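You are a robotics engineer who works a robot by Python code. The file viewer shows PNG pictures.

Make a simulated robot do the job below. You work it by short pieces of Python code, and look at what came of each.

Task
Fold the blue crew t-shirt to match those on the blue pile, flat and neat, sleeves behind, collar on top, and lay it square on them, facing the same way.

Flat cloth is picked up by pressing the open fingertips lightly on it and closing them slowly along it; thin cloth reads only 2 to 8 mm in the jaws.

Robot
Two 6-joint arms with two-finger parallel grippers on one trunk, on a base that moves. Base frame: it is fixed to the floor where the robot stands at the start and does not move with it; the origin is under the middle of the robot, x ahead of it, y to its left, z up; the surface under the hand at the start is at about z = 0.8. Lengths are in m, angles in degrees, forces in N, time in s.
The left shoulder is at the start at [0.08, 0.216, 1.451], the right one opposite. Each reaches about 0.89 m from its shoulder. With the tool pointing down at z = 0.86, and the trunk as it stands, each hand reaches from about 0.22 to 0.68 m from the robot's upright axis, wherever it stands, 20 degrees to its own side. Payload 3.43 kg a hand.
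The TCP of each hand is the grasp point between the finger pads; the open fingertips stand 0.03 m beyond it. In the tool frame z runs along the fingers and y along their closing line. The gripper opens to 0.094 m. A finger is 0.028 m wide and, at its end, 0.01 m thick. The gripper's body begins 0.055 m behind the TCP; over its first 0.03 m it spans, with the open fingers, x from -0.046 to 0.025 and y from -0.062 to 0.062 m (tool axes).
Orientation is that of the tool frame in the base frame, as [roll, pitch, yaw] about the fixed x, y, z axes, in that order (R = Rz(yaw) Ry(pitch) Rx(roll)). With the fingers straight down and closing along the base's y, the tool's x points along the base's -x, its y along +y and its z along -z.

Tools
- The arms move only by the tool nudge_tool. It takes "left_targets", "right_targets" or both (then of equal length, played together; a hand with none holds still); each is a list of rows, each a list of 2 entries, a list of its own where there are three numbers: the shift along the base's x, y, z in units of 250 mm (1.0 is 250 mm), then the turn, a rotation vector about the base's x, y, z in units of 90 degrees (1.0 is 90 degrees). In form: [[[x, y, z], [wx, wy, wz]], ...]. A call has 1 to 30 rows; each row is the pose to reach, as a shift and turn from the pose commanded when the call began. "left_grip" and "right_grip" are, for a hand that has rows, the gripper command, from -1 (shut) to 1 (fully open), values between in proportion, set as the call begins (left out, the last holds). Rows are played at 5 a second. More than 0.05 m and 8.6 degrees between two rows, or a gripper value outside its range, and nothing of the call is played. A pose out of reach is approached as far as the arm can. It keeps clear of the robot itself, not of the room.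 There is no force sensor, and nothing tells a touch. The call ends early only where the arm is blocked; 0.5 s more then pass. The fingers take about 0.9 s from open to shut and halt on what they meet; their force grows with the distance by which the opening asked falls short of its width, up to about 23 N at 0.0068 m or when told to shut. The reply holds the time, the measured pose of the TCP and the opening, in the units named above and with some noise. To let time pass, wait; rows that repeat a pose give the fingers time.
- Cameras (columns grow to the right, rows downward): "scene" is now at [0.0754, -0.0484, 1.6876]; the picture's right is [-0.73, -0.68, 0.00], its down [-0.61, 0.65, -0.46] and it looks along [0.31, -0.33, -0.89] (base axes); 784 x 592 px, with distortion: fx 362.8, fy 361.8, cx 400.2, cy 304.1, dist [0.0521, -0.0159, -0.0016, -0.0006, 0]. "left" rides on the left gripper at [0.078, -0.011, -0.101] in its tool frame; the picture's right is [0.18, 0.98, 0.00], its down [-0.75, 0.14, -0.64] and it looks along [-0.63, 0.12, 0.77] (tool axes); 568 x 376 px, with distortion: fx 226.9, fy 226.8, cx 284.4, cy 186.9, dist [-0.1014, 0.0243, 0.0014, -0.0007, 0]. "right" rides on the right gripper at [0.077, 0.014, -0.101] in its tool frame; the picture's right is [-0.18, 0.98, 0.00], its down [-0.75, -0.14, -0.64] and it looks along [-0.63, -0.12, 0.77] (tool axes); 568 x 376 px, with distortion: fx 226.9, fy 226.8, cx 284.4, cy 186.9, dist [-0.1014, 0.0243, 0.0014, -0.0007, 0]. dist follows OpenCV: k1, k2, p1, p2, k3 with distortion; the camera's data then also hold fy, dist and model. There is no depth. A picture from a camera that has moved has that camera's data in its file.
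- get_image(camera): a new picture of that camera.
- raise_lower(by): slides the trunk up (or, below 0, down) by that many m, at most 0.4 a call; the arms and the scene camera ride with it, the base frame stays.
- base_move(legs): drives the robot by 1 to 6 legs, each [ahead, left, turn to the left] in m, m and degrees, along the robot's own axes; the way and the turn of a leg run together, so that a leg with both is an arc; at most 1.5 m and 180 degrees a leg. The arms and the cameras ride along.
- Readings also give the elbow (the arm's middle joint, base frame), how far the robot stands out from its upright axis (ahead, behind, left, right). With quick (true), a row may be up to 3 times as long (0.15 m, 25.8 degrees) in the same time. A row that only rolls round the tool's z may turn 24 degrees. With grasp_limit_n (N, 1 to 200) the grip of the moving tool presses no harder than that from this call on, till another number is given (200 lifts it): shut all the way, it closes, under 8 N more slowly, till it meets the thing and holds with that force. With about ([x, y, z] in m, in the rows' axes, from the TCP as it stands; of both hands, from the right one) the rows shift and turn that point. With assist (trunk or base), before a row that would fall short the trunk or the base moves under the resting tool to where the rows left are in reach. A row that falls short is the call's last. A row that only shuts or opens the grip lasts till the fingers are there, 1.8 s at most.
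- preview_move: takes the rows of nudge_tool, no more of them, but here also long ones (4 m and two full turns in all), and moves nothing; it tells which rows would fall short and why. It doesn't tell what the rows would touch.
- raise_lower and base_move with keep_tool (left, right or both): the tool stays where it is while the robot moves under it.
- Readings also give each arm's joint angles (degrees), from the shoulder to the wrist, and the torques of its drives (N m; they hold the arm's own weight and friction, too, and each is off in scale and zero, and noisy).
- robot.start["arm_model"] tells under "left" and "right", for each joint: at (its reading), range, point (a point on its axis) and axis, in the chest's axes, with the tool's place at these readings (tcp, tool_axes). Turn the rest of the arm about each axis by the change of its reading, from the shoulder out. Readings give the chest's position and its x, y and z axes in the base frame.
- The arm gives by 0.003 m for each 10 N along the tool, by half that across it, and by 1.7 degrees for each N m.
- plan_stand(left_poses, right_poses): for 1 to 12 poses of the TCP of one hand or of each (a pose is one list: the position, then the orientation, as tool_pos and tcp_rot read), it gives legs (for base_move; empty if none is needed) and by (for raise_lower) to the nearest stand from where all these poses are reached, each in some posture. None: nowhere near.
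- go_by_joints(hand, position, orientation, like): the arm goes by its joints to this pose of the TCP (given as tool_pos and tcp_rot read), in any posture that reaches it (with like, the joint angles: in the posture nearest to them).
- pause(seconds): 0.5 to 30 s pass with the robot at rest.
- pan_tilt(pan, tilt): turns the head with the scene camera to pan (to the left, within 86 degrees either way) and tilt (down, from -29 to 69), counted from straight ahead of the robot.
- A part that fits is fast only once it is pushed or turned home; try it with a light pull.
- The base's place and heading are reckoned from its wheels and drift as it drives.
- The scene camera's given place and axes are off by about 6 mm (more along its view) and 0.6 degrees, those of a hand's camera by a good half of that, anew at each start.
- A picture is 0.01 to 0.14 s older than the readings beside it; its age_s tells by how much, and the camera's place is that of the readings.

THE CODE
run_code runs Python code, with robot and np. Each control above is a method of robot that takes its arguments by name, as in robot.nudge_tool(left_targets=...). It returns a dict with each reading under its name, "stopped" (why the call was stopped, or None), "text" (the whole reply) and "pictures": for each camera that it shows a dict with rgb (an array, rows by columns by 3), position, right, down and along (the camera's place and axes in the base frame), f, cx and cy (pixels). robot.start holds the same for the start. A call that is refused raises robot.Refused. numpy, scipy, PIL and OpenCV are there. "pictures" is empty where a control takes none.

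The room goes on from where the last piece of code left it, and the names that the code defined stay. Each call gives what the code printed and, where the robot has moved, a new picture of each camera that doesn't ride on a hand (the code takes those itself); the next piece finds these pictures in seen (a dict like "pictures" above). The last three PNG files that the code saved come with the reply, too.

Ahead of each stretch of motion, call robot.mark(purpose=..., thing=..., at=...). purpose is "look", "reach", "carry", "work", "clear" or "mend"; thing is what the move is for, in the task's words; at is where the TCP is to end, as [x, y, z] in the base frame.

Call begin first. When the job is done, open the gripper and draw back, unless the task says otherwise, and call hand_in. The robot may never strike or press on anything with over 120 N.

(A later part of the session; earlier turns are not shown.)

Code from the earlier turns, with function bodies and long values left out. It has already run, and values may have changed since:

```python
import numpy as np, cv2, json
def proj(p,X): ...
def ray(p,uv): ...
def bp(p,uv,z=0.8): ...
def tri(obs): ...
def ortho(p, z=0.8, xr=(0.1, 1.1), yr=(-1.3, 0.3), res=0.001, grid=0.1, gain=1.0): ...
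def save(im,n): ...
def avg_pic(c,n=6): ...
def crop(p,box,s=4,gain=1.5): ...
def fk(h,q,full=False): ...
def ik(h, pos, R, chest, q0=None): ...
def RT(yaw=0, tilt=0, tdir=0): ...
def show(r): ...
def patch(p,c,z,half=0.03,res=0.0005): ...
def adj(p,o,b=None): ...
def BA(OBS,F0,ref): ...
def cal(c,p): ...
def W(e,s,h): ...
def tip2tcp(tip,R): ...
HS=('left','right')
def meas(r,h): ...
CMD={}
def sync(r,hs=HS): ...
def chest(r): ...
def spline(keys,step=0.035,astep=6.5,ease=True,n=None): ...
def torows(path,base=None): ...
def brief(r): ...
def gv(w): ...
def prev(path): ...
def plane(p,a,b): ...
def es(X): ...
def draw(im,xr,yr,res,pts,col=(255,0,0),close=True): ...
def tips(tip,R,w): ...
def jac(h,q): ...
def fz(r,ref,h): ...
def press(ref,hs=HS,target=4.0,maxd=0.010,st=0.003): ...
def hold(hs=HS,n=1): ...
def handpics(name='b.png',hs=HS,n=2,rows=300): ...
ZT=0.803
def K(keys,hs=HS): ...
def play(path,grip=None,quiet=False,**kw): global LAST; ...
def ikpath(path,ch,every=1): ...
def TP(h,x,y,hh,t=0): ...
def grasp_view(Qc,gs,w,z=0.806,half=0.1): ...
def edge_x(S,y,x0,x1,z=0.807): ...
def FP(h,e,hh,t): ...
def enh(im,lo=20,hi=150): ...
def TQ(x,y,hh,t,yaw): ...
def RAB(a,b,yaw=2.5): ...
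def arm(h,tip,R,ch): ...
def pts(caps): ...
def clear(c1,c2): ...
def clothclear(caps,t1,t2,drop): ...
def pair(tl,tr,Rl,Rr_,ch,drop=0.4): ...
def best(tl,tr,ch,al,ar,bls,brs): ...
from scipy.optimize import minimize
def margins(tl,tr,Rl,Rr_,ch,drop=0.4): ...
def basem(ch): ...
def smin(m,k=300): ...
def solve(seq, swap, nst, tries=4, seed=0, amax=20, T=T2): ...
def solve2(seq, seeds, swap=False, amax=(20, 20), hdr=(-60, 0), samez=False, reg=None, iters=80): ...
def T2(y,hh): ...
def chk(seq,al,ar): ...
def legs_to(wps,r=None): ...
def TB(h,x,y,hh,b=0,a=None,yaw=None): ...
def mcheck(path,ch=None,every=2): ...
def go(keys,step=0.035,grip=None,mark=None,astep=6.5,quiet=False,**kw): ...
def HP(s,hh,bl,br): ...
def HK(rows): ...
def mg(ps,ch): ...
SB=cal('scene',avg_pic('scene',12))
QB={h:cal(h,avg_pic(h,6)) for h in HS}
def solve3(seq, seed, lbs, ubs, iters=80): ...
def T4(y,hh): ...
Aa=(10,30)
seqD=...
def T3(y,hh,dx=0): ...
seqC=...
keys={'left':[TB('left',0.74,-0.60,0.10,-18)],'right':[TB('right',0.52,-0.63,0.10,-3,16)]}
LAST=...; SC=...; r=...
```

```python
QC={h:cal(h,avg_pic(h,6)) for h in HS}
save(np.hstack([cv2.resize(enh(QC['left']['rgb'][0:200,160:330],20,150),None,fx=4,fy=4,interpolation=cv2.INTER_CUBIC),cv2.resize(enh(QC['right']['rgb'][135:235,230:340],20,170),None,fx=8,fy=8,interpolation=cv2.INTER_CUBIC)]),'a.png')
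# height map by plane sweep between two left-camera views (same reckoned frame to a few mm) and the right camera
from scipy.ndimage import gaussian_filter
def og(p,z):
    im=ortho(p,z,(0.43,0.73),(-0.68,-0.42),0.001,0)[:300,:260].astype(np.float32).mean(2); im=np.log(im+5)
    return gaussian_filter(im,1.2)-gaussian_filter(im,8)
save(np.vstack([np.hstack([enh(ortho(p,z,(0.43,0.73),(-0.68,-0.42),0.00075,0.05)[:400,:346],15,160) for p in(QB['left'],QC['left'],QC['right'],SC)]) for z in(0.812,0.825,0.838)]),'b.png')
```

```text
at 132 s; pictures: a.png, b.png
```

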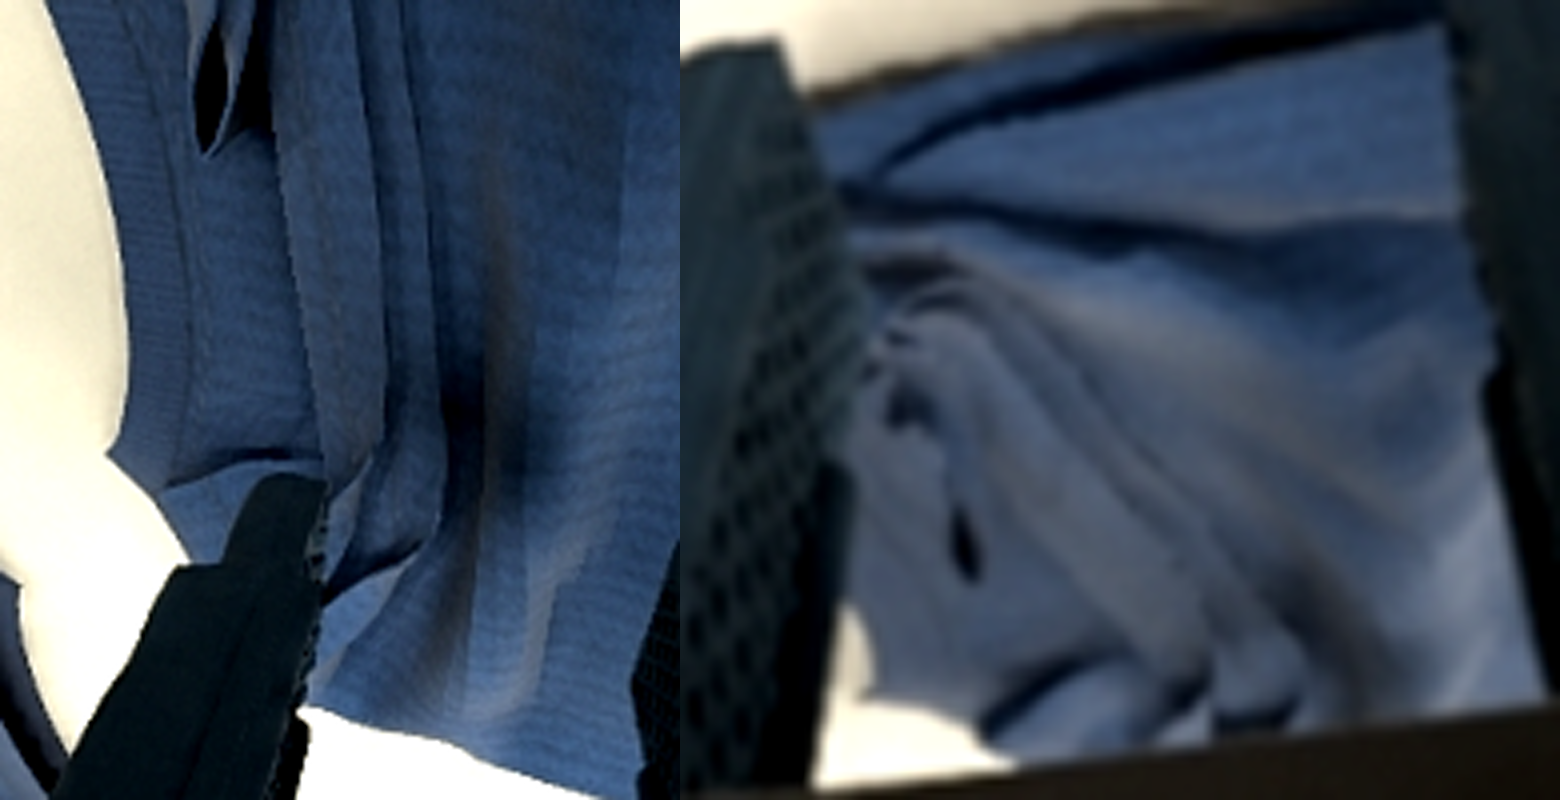

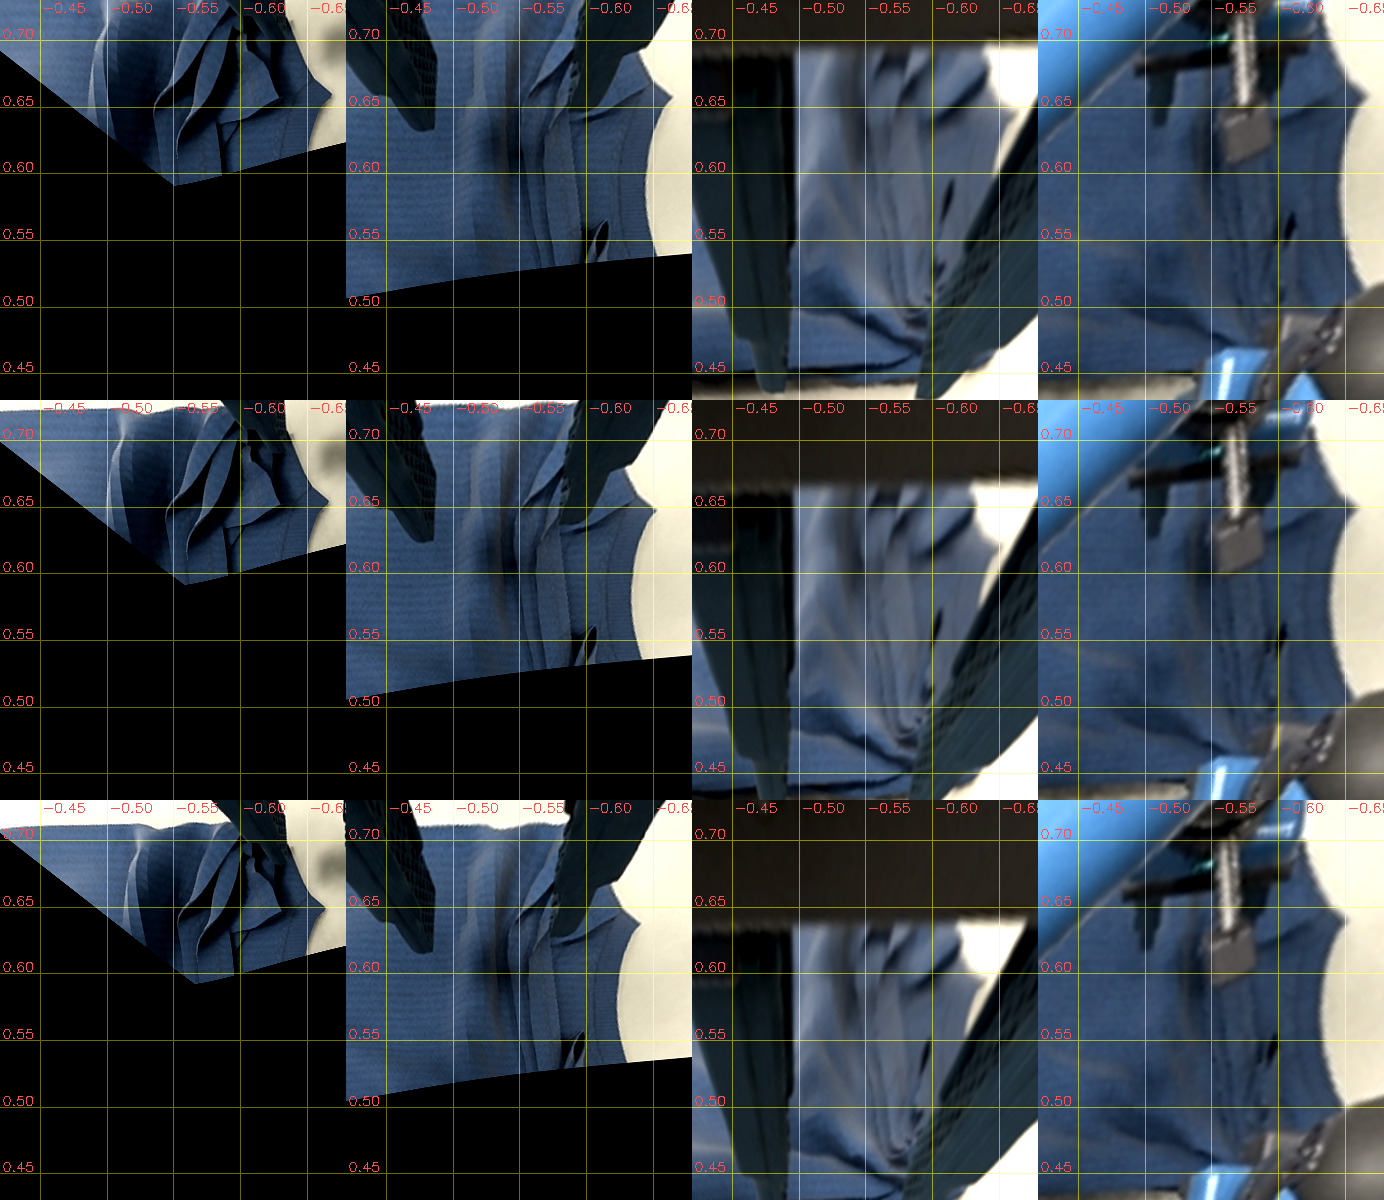

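```python
YW=3.0; AA={'left':8,'right':13}
keys={'left':[TB('left',0.66,-0.40,0.085,-12),TB('left',0.683,-0.3155,0.05,-8)],'right':[TB('right',0.44,-0.42,0.09,-6,15),TB('right',0.478,-0.336,0.05,-8)]}
r=go(keys,0.035,grip=0.046,mark=('reach','blue crew t-shirt, cross fold'))
if r:
    Q=handpics(); QC={h:cal(h,Q[h]) for h in HS}
    save(grasp_view(QC,{h:(meas(r,h)[0]+0.03*CMD[h][1][:,2],RT(YW)) for h in HS},0.046,z=0.813),'a.png')
    SC=cal('scene',avg_pic('scene',8))
    save(enh(ortho(SC,z=0.81,xr=(0.38,0.83),yr=(-0.75,-0.2),res=0.0005,grid=0.05),10,170),'c.png')
```

```text
margins [0.079 0.077 0.025 0.158] [0 0 8 0]
t 134.8 stopped None
  left [0.6793, -0.3124, 0.8819] [-171.7, 7.7, -176.0] gap 0.0464 q [11.4, 25.5, 0.0, 75.3, 2.2, -89.8, 35.4] tau [-0.13, 19.52, 1.42, 4.49, 0.26, 0.2, 0.17]
  right [0.472, -0.334, 0.8806] [-171.9, 12.6, -175.2] gap 0.0464 q [-45.8, 24.5, 0.0, 76.1, -7.7, -87.7, -1.8] tau [0.38, 19.18, -1.33, 7.96, -0.22, 0.56, -0.08]
at 135 s; pictures: scene, b.png, a.png, c.png
```

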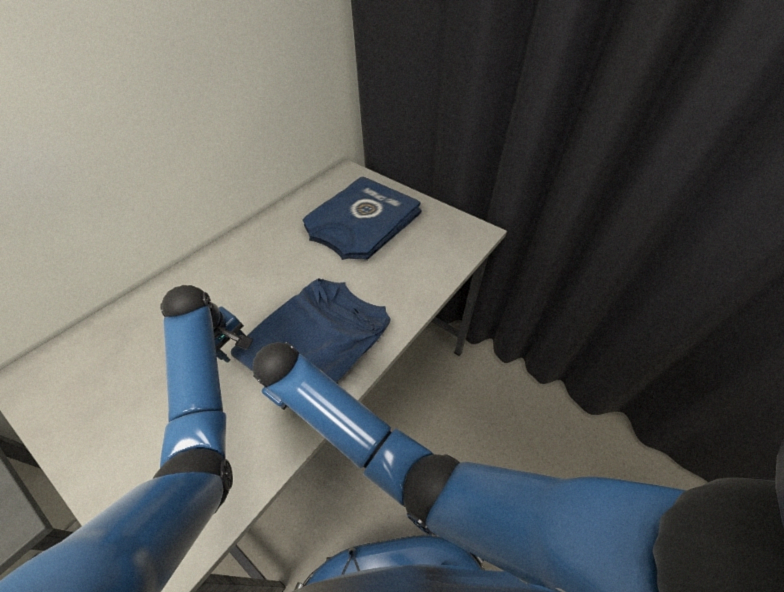

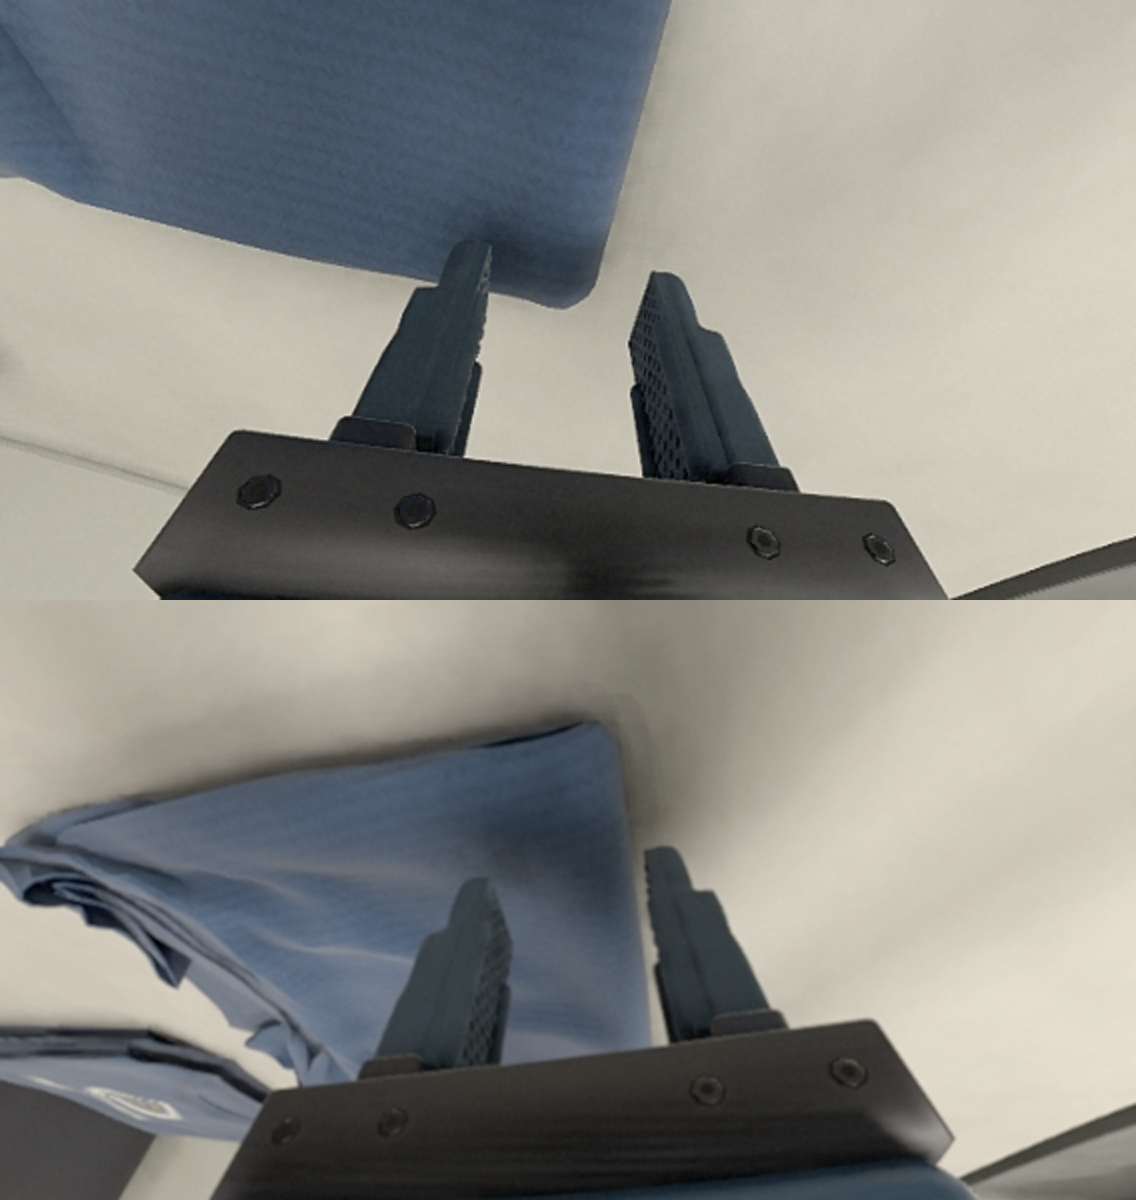

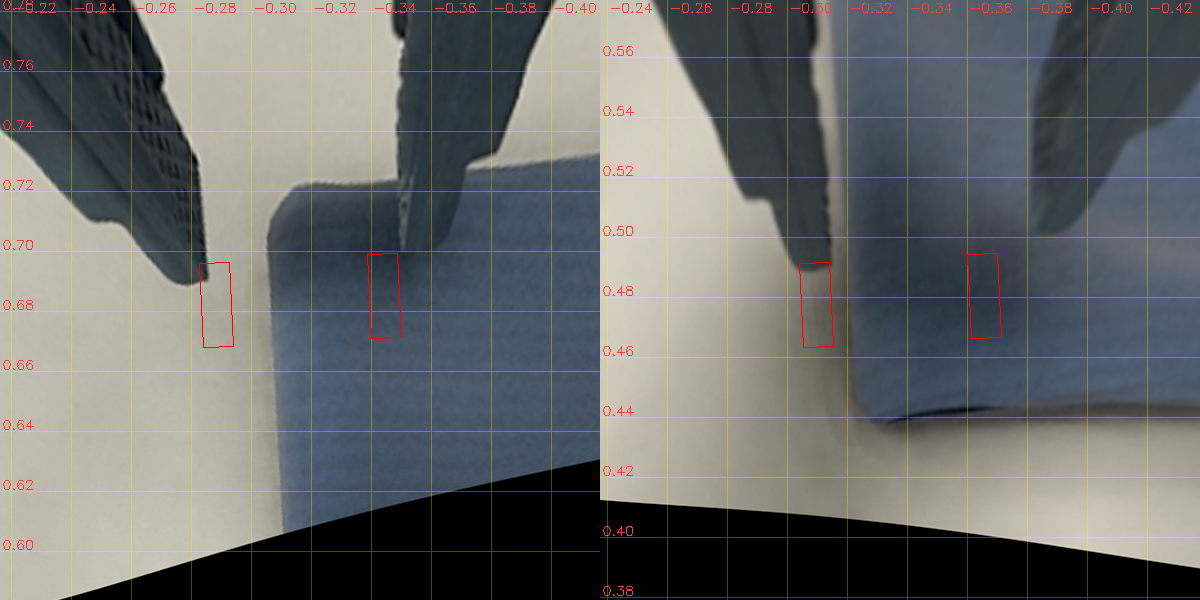

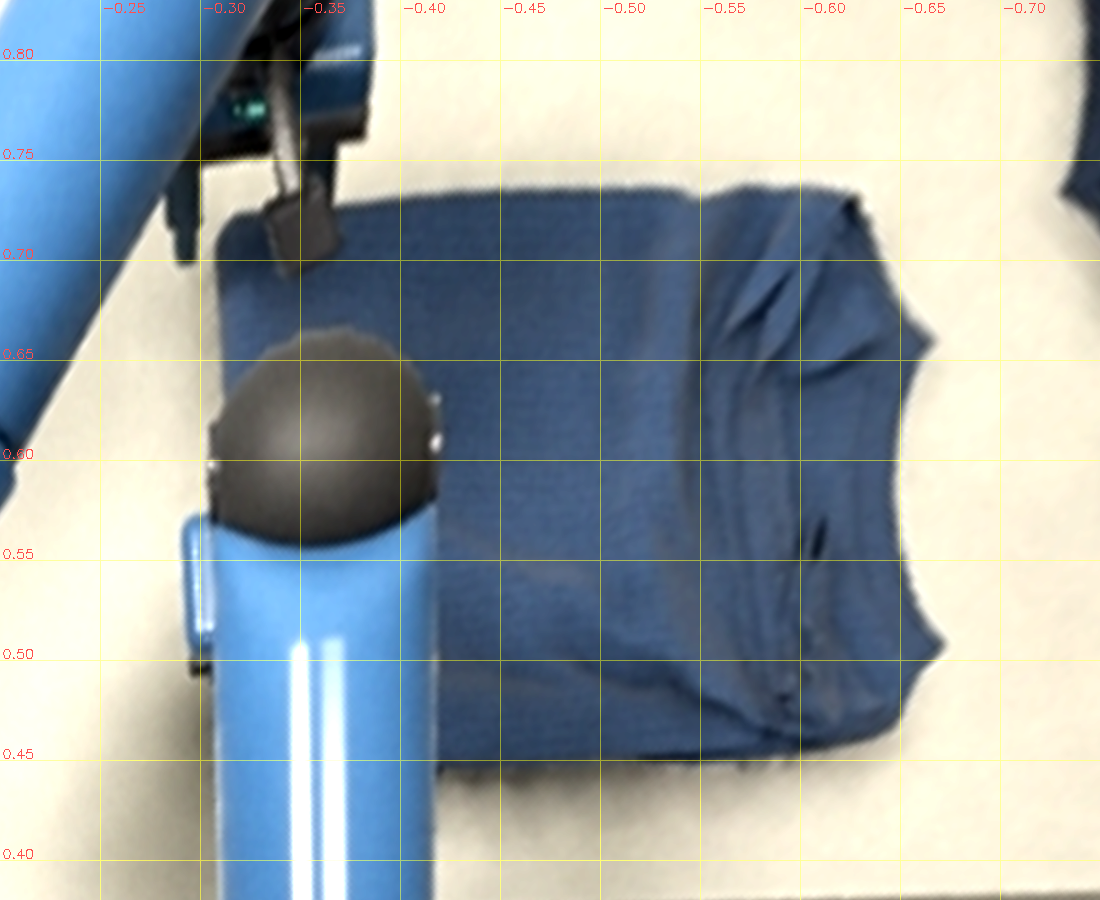

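```python
g={'left':(0.683,-0.3155),'right':(0.478,-0.334)}
r=go({h:[TB(h,*g[h],0.036,-8),TB(h,*g[h],0.02,-8)] for h in HS},0.015,quiet=True); ref=r
r=play({h:[TB(h,*g[h],0.011,-8),TB(h,*g[h],0.003,-8)] for h in HS})
r=press(ref,target=4)
Q=handpics('a.png',n=1)
robot.mark(purpose="work",thing="blue crew t-shirt, pinch the cross fold",at=CMD['right'][0].round(3).tolist())
r=play(hold(),grip=0,grasp_limit_n=7)
r=play(hold(),grip=0,grasp_limit_n=200)
Q=handpics()
```

```text
margins [0.073 0.076 0.023 0.163] [4 4 1 2]
t 137.1 stopped None
  left [0.6788, -0.3123, 0.8367] [-171.6, 7.8, -175.9] gap 0.0464 q [11.4, 25.6, 0.0, 66.9, 2.4, -81.3, 35.1] tau [-0.83, 18.22, 1.46, 2.99, 0.29, 0.11, 0.19]
  right [0.4725, -0.3316, 0.8367] [-171.7, 12.7, -175.2] gap 0.0464 q [-46.1, 24.8, 0.0, 67.7, -8.0, -79.6, -0.3] tau [0.14, 17.68, -1.33, 6.53, -0.07, 0.52, -0.05]
{'left': (3.2, 0.8367, np.float64(0.8354)), 'right': (3.1, 0.8367, np.float64(0.8349))}
{'left': (4.7, 0.8361, np.float64(0.8342)), 'right': (4.8, 0.8363, np.float64(0.8337))}
t 140.5 stopped None
  left [0.6788, -0.3133, 0.8376] [-171.7, 7.8, -175.8] gap 0.0212 q [11.3, 25.8, 0.0, 66.7, 2.2, -81.4, 35.3] tau [-1.05, 15.49, 1.52, 1.84, -0.07, -0.03, 0.2]
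  right [0.4729, -0.3313, 0.8375] [-171.6, 13.1, -175.2] gap 0.0252 q [-46.2, 24.7, 0.0, 67.9, -8.1, -79.4, -0.2] tau [-0.49, 14.72, -1.26, 5.0, 0.34, 0.19, 0.03]
t 141.5 stopped None
  left [0.6785, -0.3135, 0.8396] [-171.8, 8.1, -175.9] gap 0.0079 q [11.2, 25.6, 0.0, 67.2, 2.0, -81.6, 35.3] tau [0.2, 13.7, 1.47, 0.72, -0.7, -0.02, 0.2]
  right [0.4724, -0.3308, 0.8378] [-171.8, 12.9, -175.2] gap 0.0076 q [-46.1, 24.8, 0.0, 67.8, -7.9, -79.6, -0.3] tau [0.98, 14.74, -1.33, 4.74, -0.14, 0.07, -0.03]
at 142 s; pictures: scene, a.png, b.png
```

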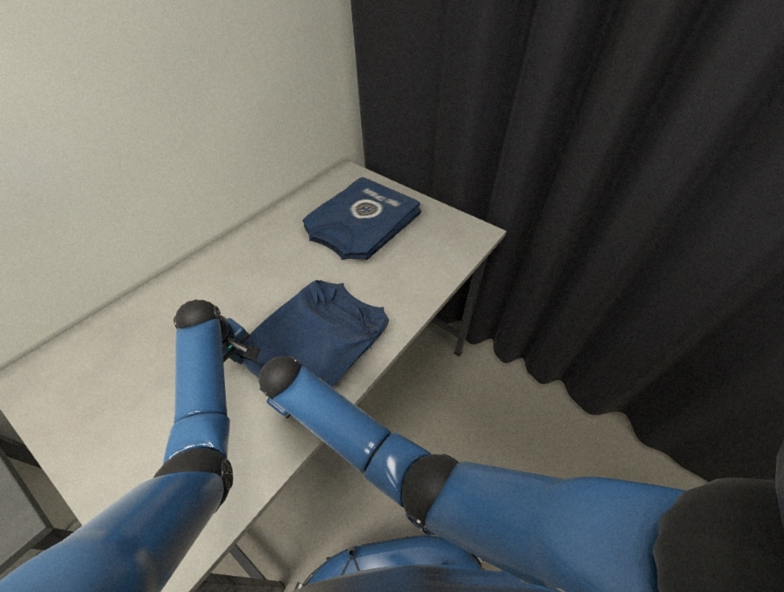

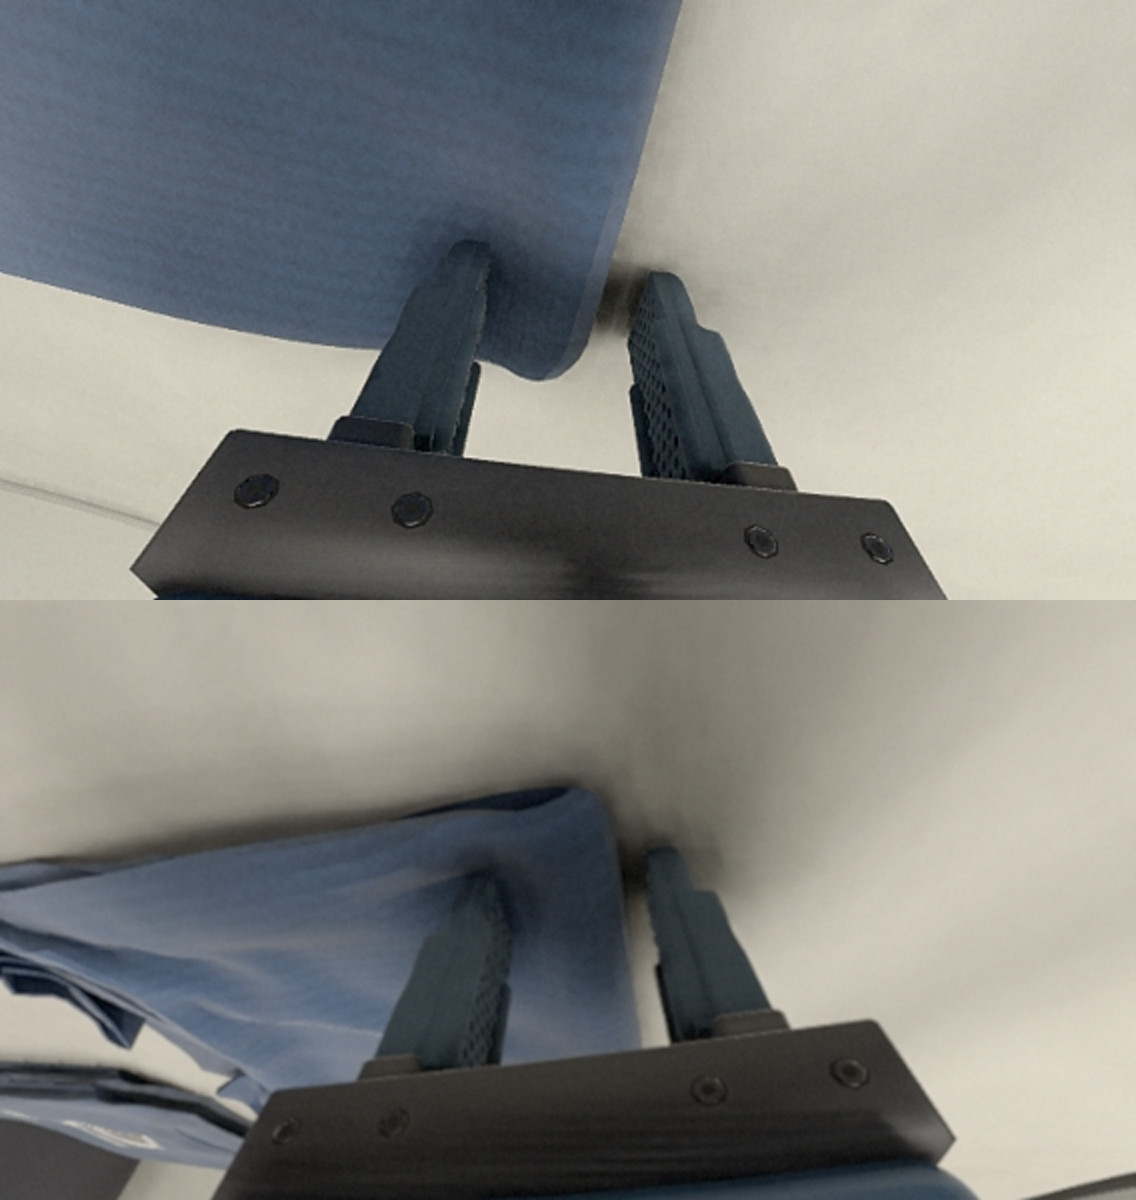

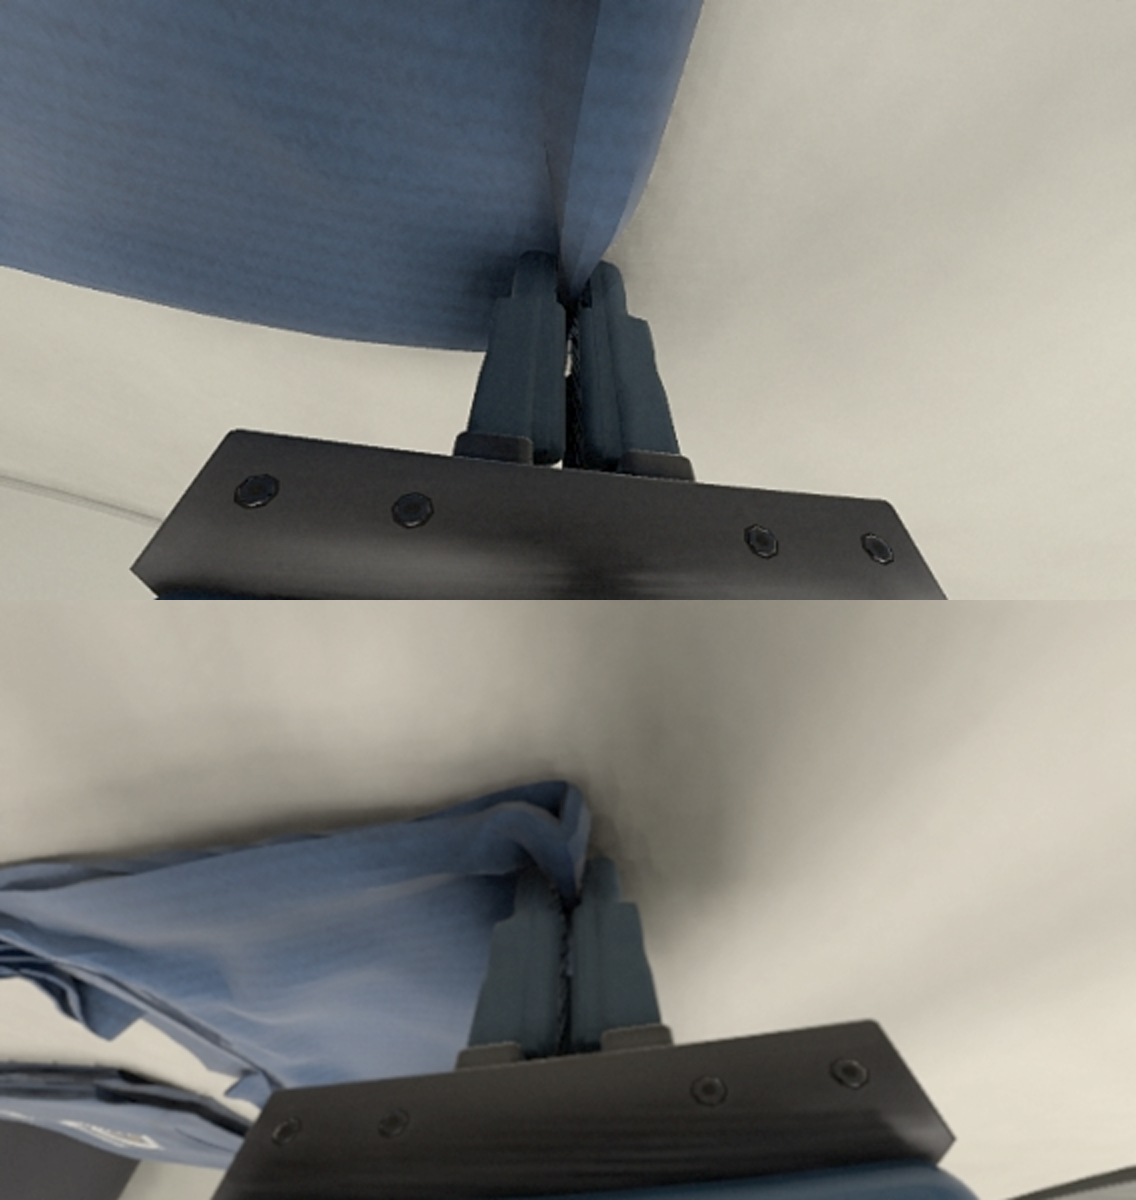

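```python
SC=cal('scene',avg_pic('scene',8))
save(enh(ortho(SC,z=0.806,xr=(0.38,0.83),yr=(-0.75,-0.2),res=0.0006,grid=0.05),10,170),'c.png')
tipnow={h:meas(LAST,h)[0]+0.03*CMD[h][1][:,2] for h in HS}; print(tipnow)
DV=tipnow['left']-tipnow['right']; SEP=np.linalg.norm(DV[:2]); print(SEP,np.degrees(np.arctan2(DV[1],DV[0])))
MID=(tipnow['left']+tipnow['right'])/2
def PP(x,y,hh,al,ar,bl,br,ang=5.0,dz=0.0,yaw=3.0):
    u=np.array([np.cos(np.radians(ang)),np.sin(np.radians(ang))])*SEP/2
    return {'left':TB('left',x+u[0],y+u[1],hh+dz/2,bl,al,yaw),'right':TB('right',x-u[0],y-u[1],hh-dz/2,br,ar,yaw)}
def PK(rows):
    o=[PP(*x) for x in rows]; return {h:[k[h] for k in o] for h in HS}
ch=chest(LAST); print(MID,ch)
for ori in[(26,20,-52,28),(26,26,-52,15),(28,22,-55,22)]:
    print(ori)
    print(' C ',mg(PP(0.645,-0.42,0.395,*ori),ch))
    for y in(-0.38,-0.5,-0.6,-0.7,-0.76,-0.80): print('  ',y,mg(PP(0.815,-0.68,0.395,*ori),(0.18,y,ch[2],-43)))
```

```text
{'left': array([ 0.68288586, -0.31741038,  0.81018107]), 'right': array([ 0.4793522 , -0.33450942,  0.80885337])}
0.20425065135664858 4.802190554692793
[ 0.58111903 -0.3259599   0.80951722] (0.0092, -0.1196, 1.371, np.float64(-43.09962037962037))
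(26, 20, -52, 28)
 C  [0.124 0.001 0.047 0.131]
   -0.38 [0.124 0.    0.047 0.13 ]
   -0.5 [0.087 0.004 0.047 0.132]
   -0.6 [0.061 0.016 0.047 0.115]
   -0.7 [0.039 0.036 0.047 0.081]
   -0.76 [0.027 0.053 0.047 0.056]
   -0.8 [0.02  0.066 0.035 0.041]
(26, 26, -52, 15)
 C  [0.124 0.007 0.047 0.131]
   -0.38 [0.124 0.006 0.047 0.131]
   -0.5 [0.087 0.006 0.047 0.131]
   -0.6 [0.061 0.015 0.047 0.115]
   -0.7 [0.039 0.033 0.047 0.081]
   -0.76 [0.027 0.048 0.031 0.056]
   -0.8 [0.02  0.061 0.01  0.041]
(28, 22, -55, 22)
 C  [0.139 0.001 0.042 0.13 ]
   -0.38 [0.139 0.    0.042 0.13 ]
   -0.5 [0.102 0.002 0.042 0.13 ]
   -0.6 [0.076 0.013 0.042 0.118]
   -0.7 [0.052 0.032 0.042 0.086]
   -0.76 [0.039 0.048 0.042 0.062]
   -0.8 [0.032 0.061 0.03  0.047]
at 142 s; pictures: c.png
```

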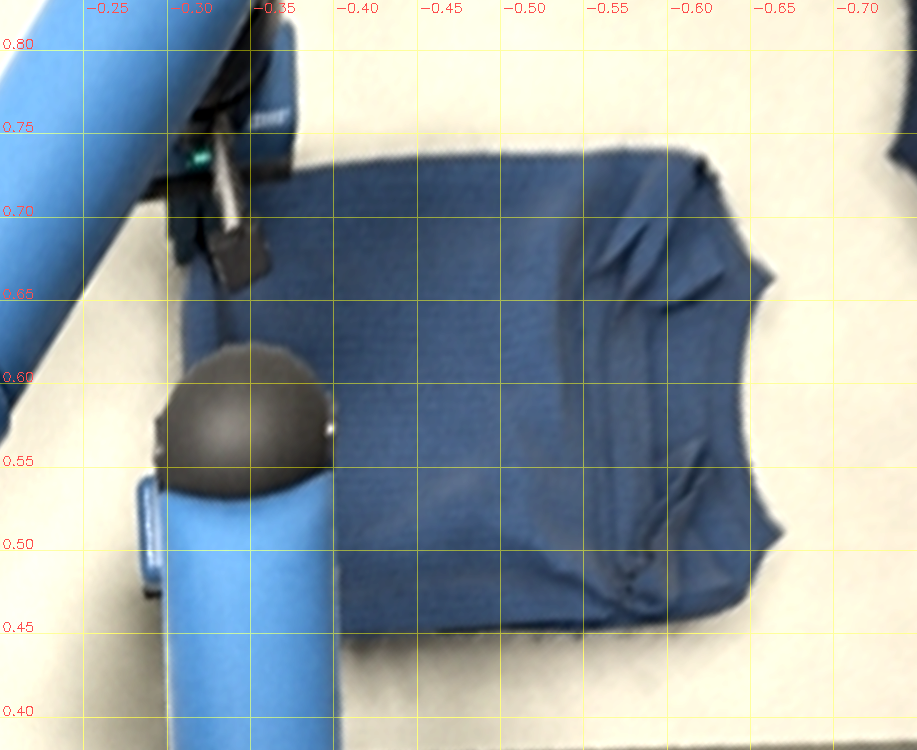

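```python
for cz,ori in[(1.43,(26,28,-50,22)),(1.371,(28,33,-55,22)),(1.41,(27,30,-52,22))]:
    print(cz,ori)
    print(' C ',mg(PP(0.645,-0.42,0.395,*ori),(ch[0],ch[1],cz,ch[3])))
    for y in(-0.38,-0.55,-0.7,-0.78): print('  ',y,mg(PP(0.815,-0.68,0.395,*ori),(0.18,y,cz,-43)))
    for row in[(0.82,-0.78,0.33,24,30,-48,22),(0.825,-0.9,0.22,22,28,-36,20),(0.83,-1.0,0.125,22,28,-22,14),(0.833,-1.075,0.06,24,28,-15,8),(0.836,-1.125,0.055,24,28,-32,-15)]:
        print('     ',row[:3],mg(PP(*row,0.6),(0.195,-0.78,cz,-43)),mg(PP(*row,0.6),(0.195,-0.78,1.31,-43))[:2])
```

```text
1.43 (26, 28, -50, 22)
 C  [0.147 0.037 0.047 0.143]
   -0.38 [0.146 0.036 0.047 0.143]
   -0.55 [0.096 0.046 0.047 0.128]
   -0.7 [0.057 0.071 0.047 0.083]
   -0.78 [0.038 0.091 0.017 0.055]
      (0.82, -0.78, 0.33) [0.079 0.102 0.043 0.078] [0.027 0.044]
      (0.825, -0.9, 0.22) [0.142 0.119 0.041 0.135] [0.073 0.07 ]
      (0.83, -1.0, 0.125) [0.086 0.073 0.031 0.15 ] [0.12  0.111]
      (0.833, -1.075, 0.06) [0.009 0.031 0.026 0.147] [0.065 0.09 ]
      (0.836, -1.125, 0.055) [-0.004  0.031  0.026  0.146] [0.057 0.093]
1.371 (28, 33, -55, 22)
 C  [0.139 0.028 0.042 0.139]
   -0.38 [0.139 0.028 0.042 0.138]
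   -0.55 [0.089 0.035 0.042 0.126]
   -0.7 [0.052 0.059 0.042 0.086]
   -0.78 [0.035 0.078 0.015 0.054]
      (0.82, -0.78, 0.33) [0.052 0.072 0.043 0.073] [0.027 0.044]
      (0.825, -0.9, 0.22) [0.108 0.103 0.041 0.119] [0.073 0.07 ]
      (0.83, -1.0, 0.125) [0.114 0.1   0.031 0.15 ] [0.12  0.111]
      (0.833, -1.075, 0.06) [0.039 0.062 0.026 0.147] [0.065 0.09 ]
      (0.836, -1.125, 0.055) [0.028 0.064 0.026 0.146] [0.057 0.093]
1.41 (27, 30, -52, 22)
 C  [0.146 0.035 0.044 0.142]
   -0.38 [0.146 0.034 0.044 0.141]
   -0.55 [0.095 0.043 0.044 0.127]
   -0.7 [0.056 0.067 0.044 0.085]
   -0.78 [0.038 0.087 0.017 0.057]
      (0.82, -0.78, 0.33) [0.07  0.091 0.043 0.075] [0.027 0.044]
      (0.825, -0.9, 0.22) [0.13  0.125 0.041 0.129] [0.073 0.07 ]
      (0.83, -1.0, 0.125) [0.096 0.083 0.031 0.15 ] [0.12  0.111]
      (0.833, -1.075, 0.06) [0.019 0.042 0.026 0.147] [0.065 0.09 ]
      (0.836, -1.125, 0.055) [0.007 0.043 0.026 0.146] [0.057 0.093]
at 142 s; pictures: none, as the robot has not moved
```

```python
rows=[(0.581,-0.328,0.03,8,13,-10,-7,4.8,0),(0.585,-0.36,0.11,12,18,-20,0,4.5,0.003),(0.60,-0.41,0.24,20,25,-36,11,3.5,0.007),(0.645,-0.45,0.395,28,32,-54,22,2.5,0.01)]
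r=go(PK(rows),0.022,mark=('carry','folded blue crew t-shirt'))
if r:
    Q=handpics(n=1,rows=376)
    p=robot.get_image(camera='scene')['pictures']['scene']
    save(cv2.resize(enh(p['rgb'][120:420,200:500],10,190),None,fx=3,fy=3,interpolation=cv2.INTER_CUBIC),'a.png')
```

```text
margins [0.066 0.028 0.025 0.133] [ 0 19  0 20]
t 146.3 stopped None
  left [0.7321, -0.4263, 1.2176] [-122.7, 16.2, -153.7] gap 0.0065 q [10.0, 38.2, 0.0, 100.7, 17.6, -82.2, 57.5] tau [0.15, 22.8, 1.35, 3.86, 0.2, 1.06, 0.2]
  right [0.529, -0.4664, 1.2154] [154.4, 29.2, 169.8] gap 0.0068 q [-20.9, 50.0, 0.0, 87.9, 33.4, -110.8, 1.0] tau [0.99, 25.04, -1.36, 6.69, 0.44, 0.95, -0.09]
at 147 s; pictures: scene, b.png, a.png
```

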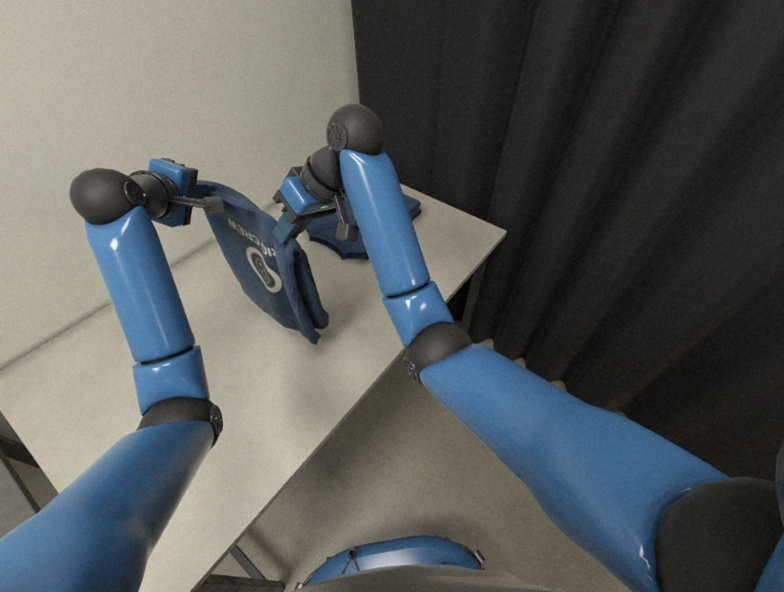

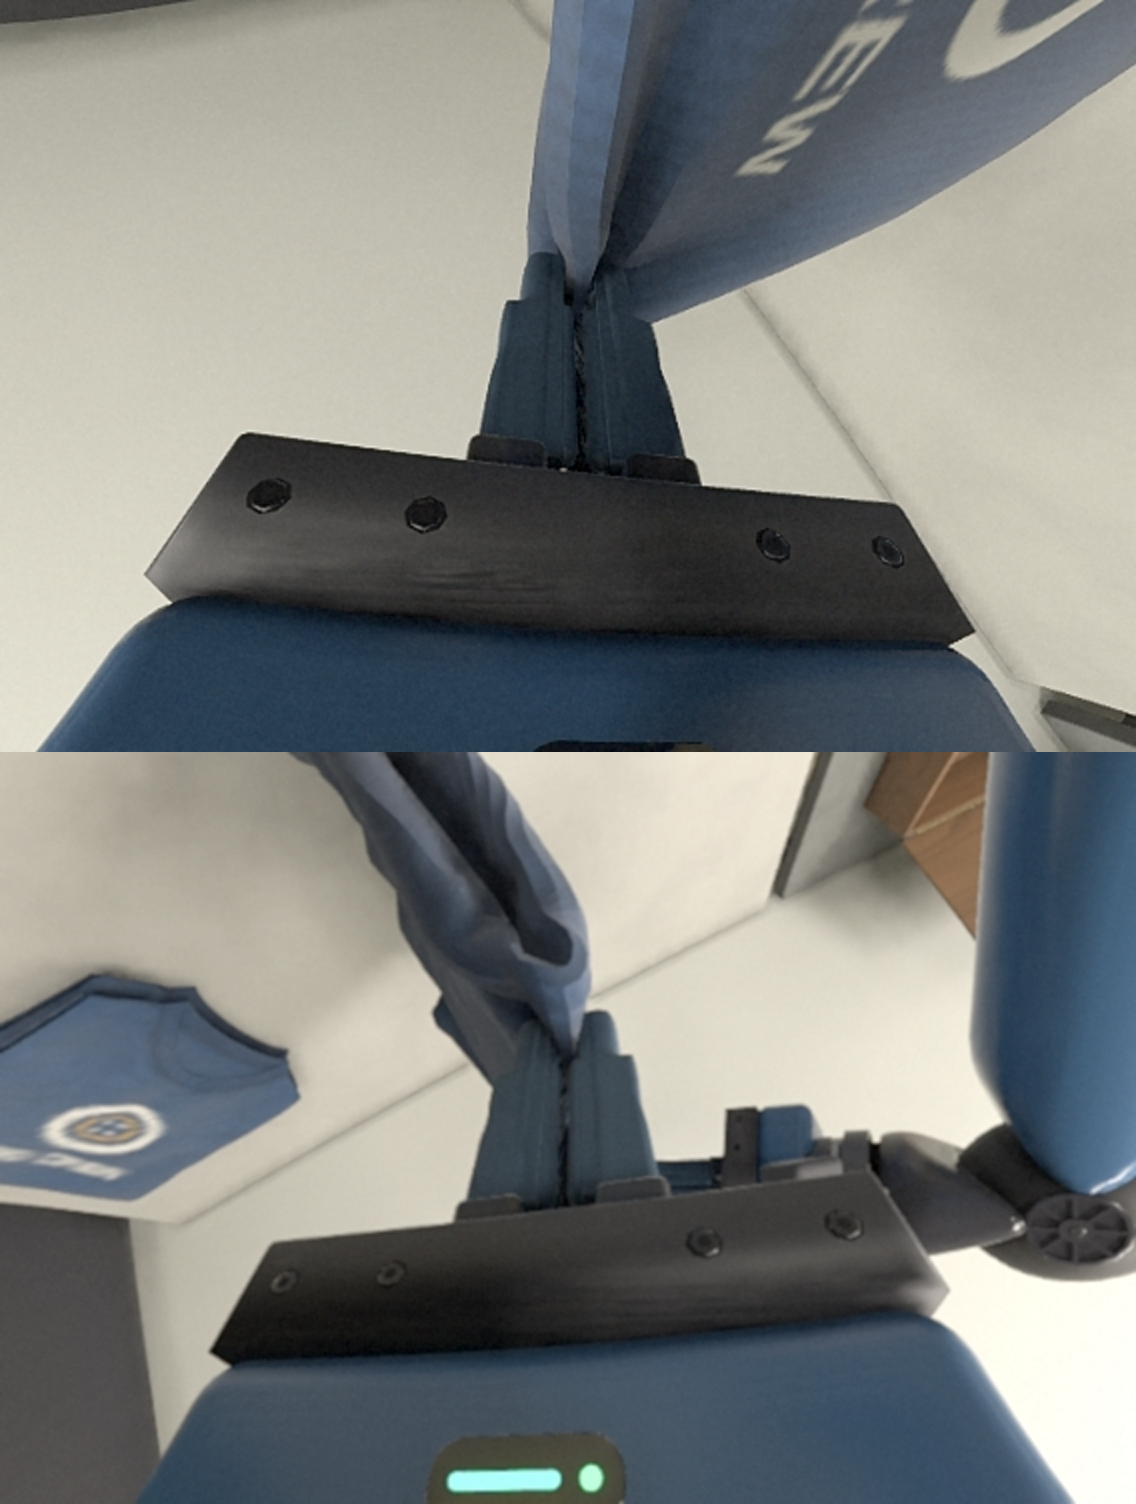

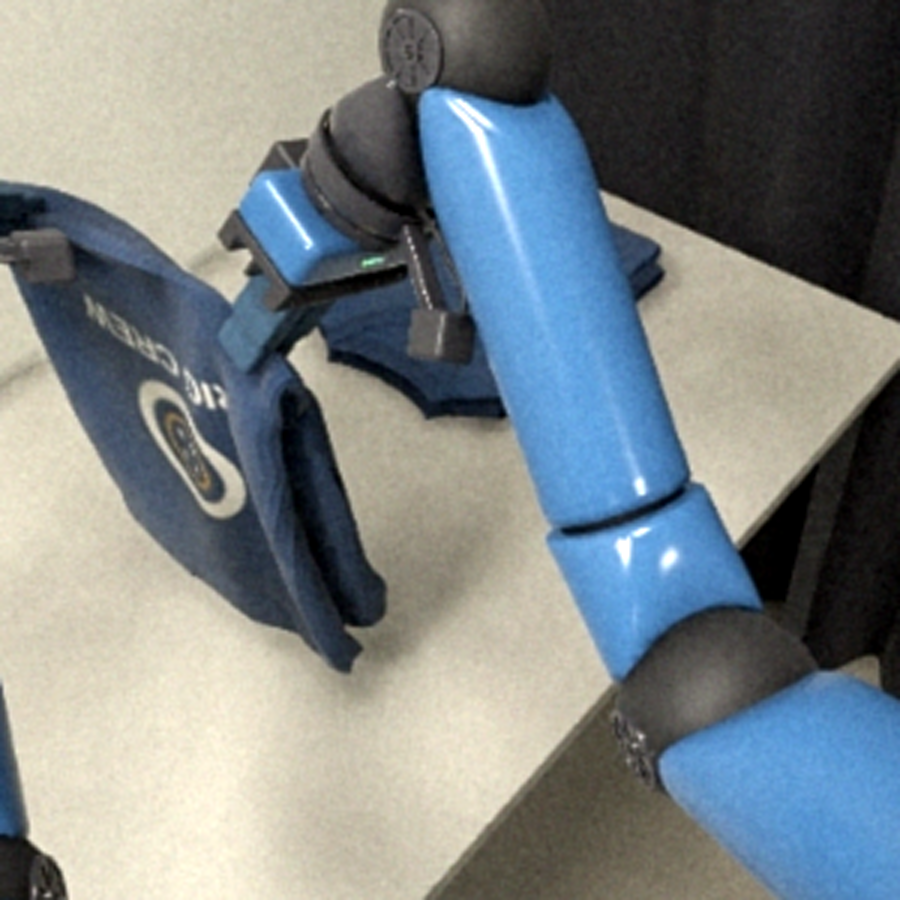

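```python
hd=chest(LAST)[3]
robot.mark(purpose="carry",thing="folded blue crew t-shirt, to the blue pile",at=[0.725,-1.075,0.89])
r=robot.base_move(legs=legs_to([(0.18,-0.345,hd)])); LAST=r; brief(r); print(chest(r),r.get('cut short'))
r=robot.base_move(legs=legs_to([(0.195,-0.765,hd)]),keep_tool='both'); LAST=r; brief(r); print(chest(r),r.get('cut short'))
sync(r)
Q=handpics(n=1,rows=376)
SD=cal('scene',avg_pic('scene',4))
save(cv2.resize(enh(SD['rgb'][180:520,20:420],10,190),None,fx=3,fy=3,interpolation=cv2.INTER_CUBIC),'a.png')
```

```text
t 150.9 stopped None
  left [0.8949, -0.6453, 1.2177] [-122.7, 16.3, -153.6] gap 0.0065 q [10.0, 38.2, 0.0, 100.8, 17.6, -82.2, 57.5] tau [0.15, 22.79, 1.31, 3.75, 0.26, 1.01, 0.2]
  right [0.692, -0.6864, 1.2154] [154.4, 29.2, 169.9] gap 0.0068 q [-20.9, 49.9, 0.0, 87.9, 33.4, -110.8, 0.9] tau [0.61, 24.25, -1.41, 7.11, 0.38, 0.87, -0.05]
(0.1741, -0.3416, 1.371, np.float64(-42.96167707868346)) None
t 157.6 stopped None
  left [0.8923, -0.6443, 1.2172] [-122.7, 16.3, -153.7] gap 0.0065 q [43.4, 28.2, 0.0, 121.2, 44.7, -100.9, 46.1] tau [0.09, 19.1, 1.49, 2.1, 0.63, 0.9, 0.25]
  right [0.6899, -0.6854, 1.2153] [154.4, 29.2, 169.8] gap 0.0068 q [-50.5, 44.5, 0.0, 100.4, 17.1, -109.1, 21.7] tau [0.38, 23.25, -1.41, 6.6, 0.23, 1.06, -0.06]
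(0.1851, -0.6088, 1.371, np.float64(-43.03874872978021)) leg 1
at 158 s; pictures: scene, b.png, a.png
```

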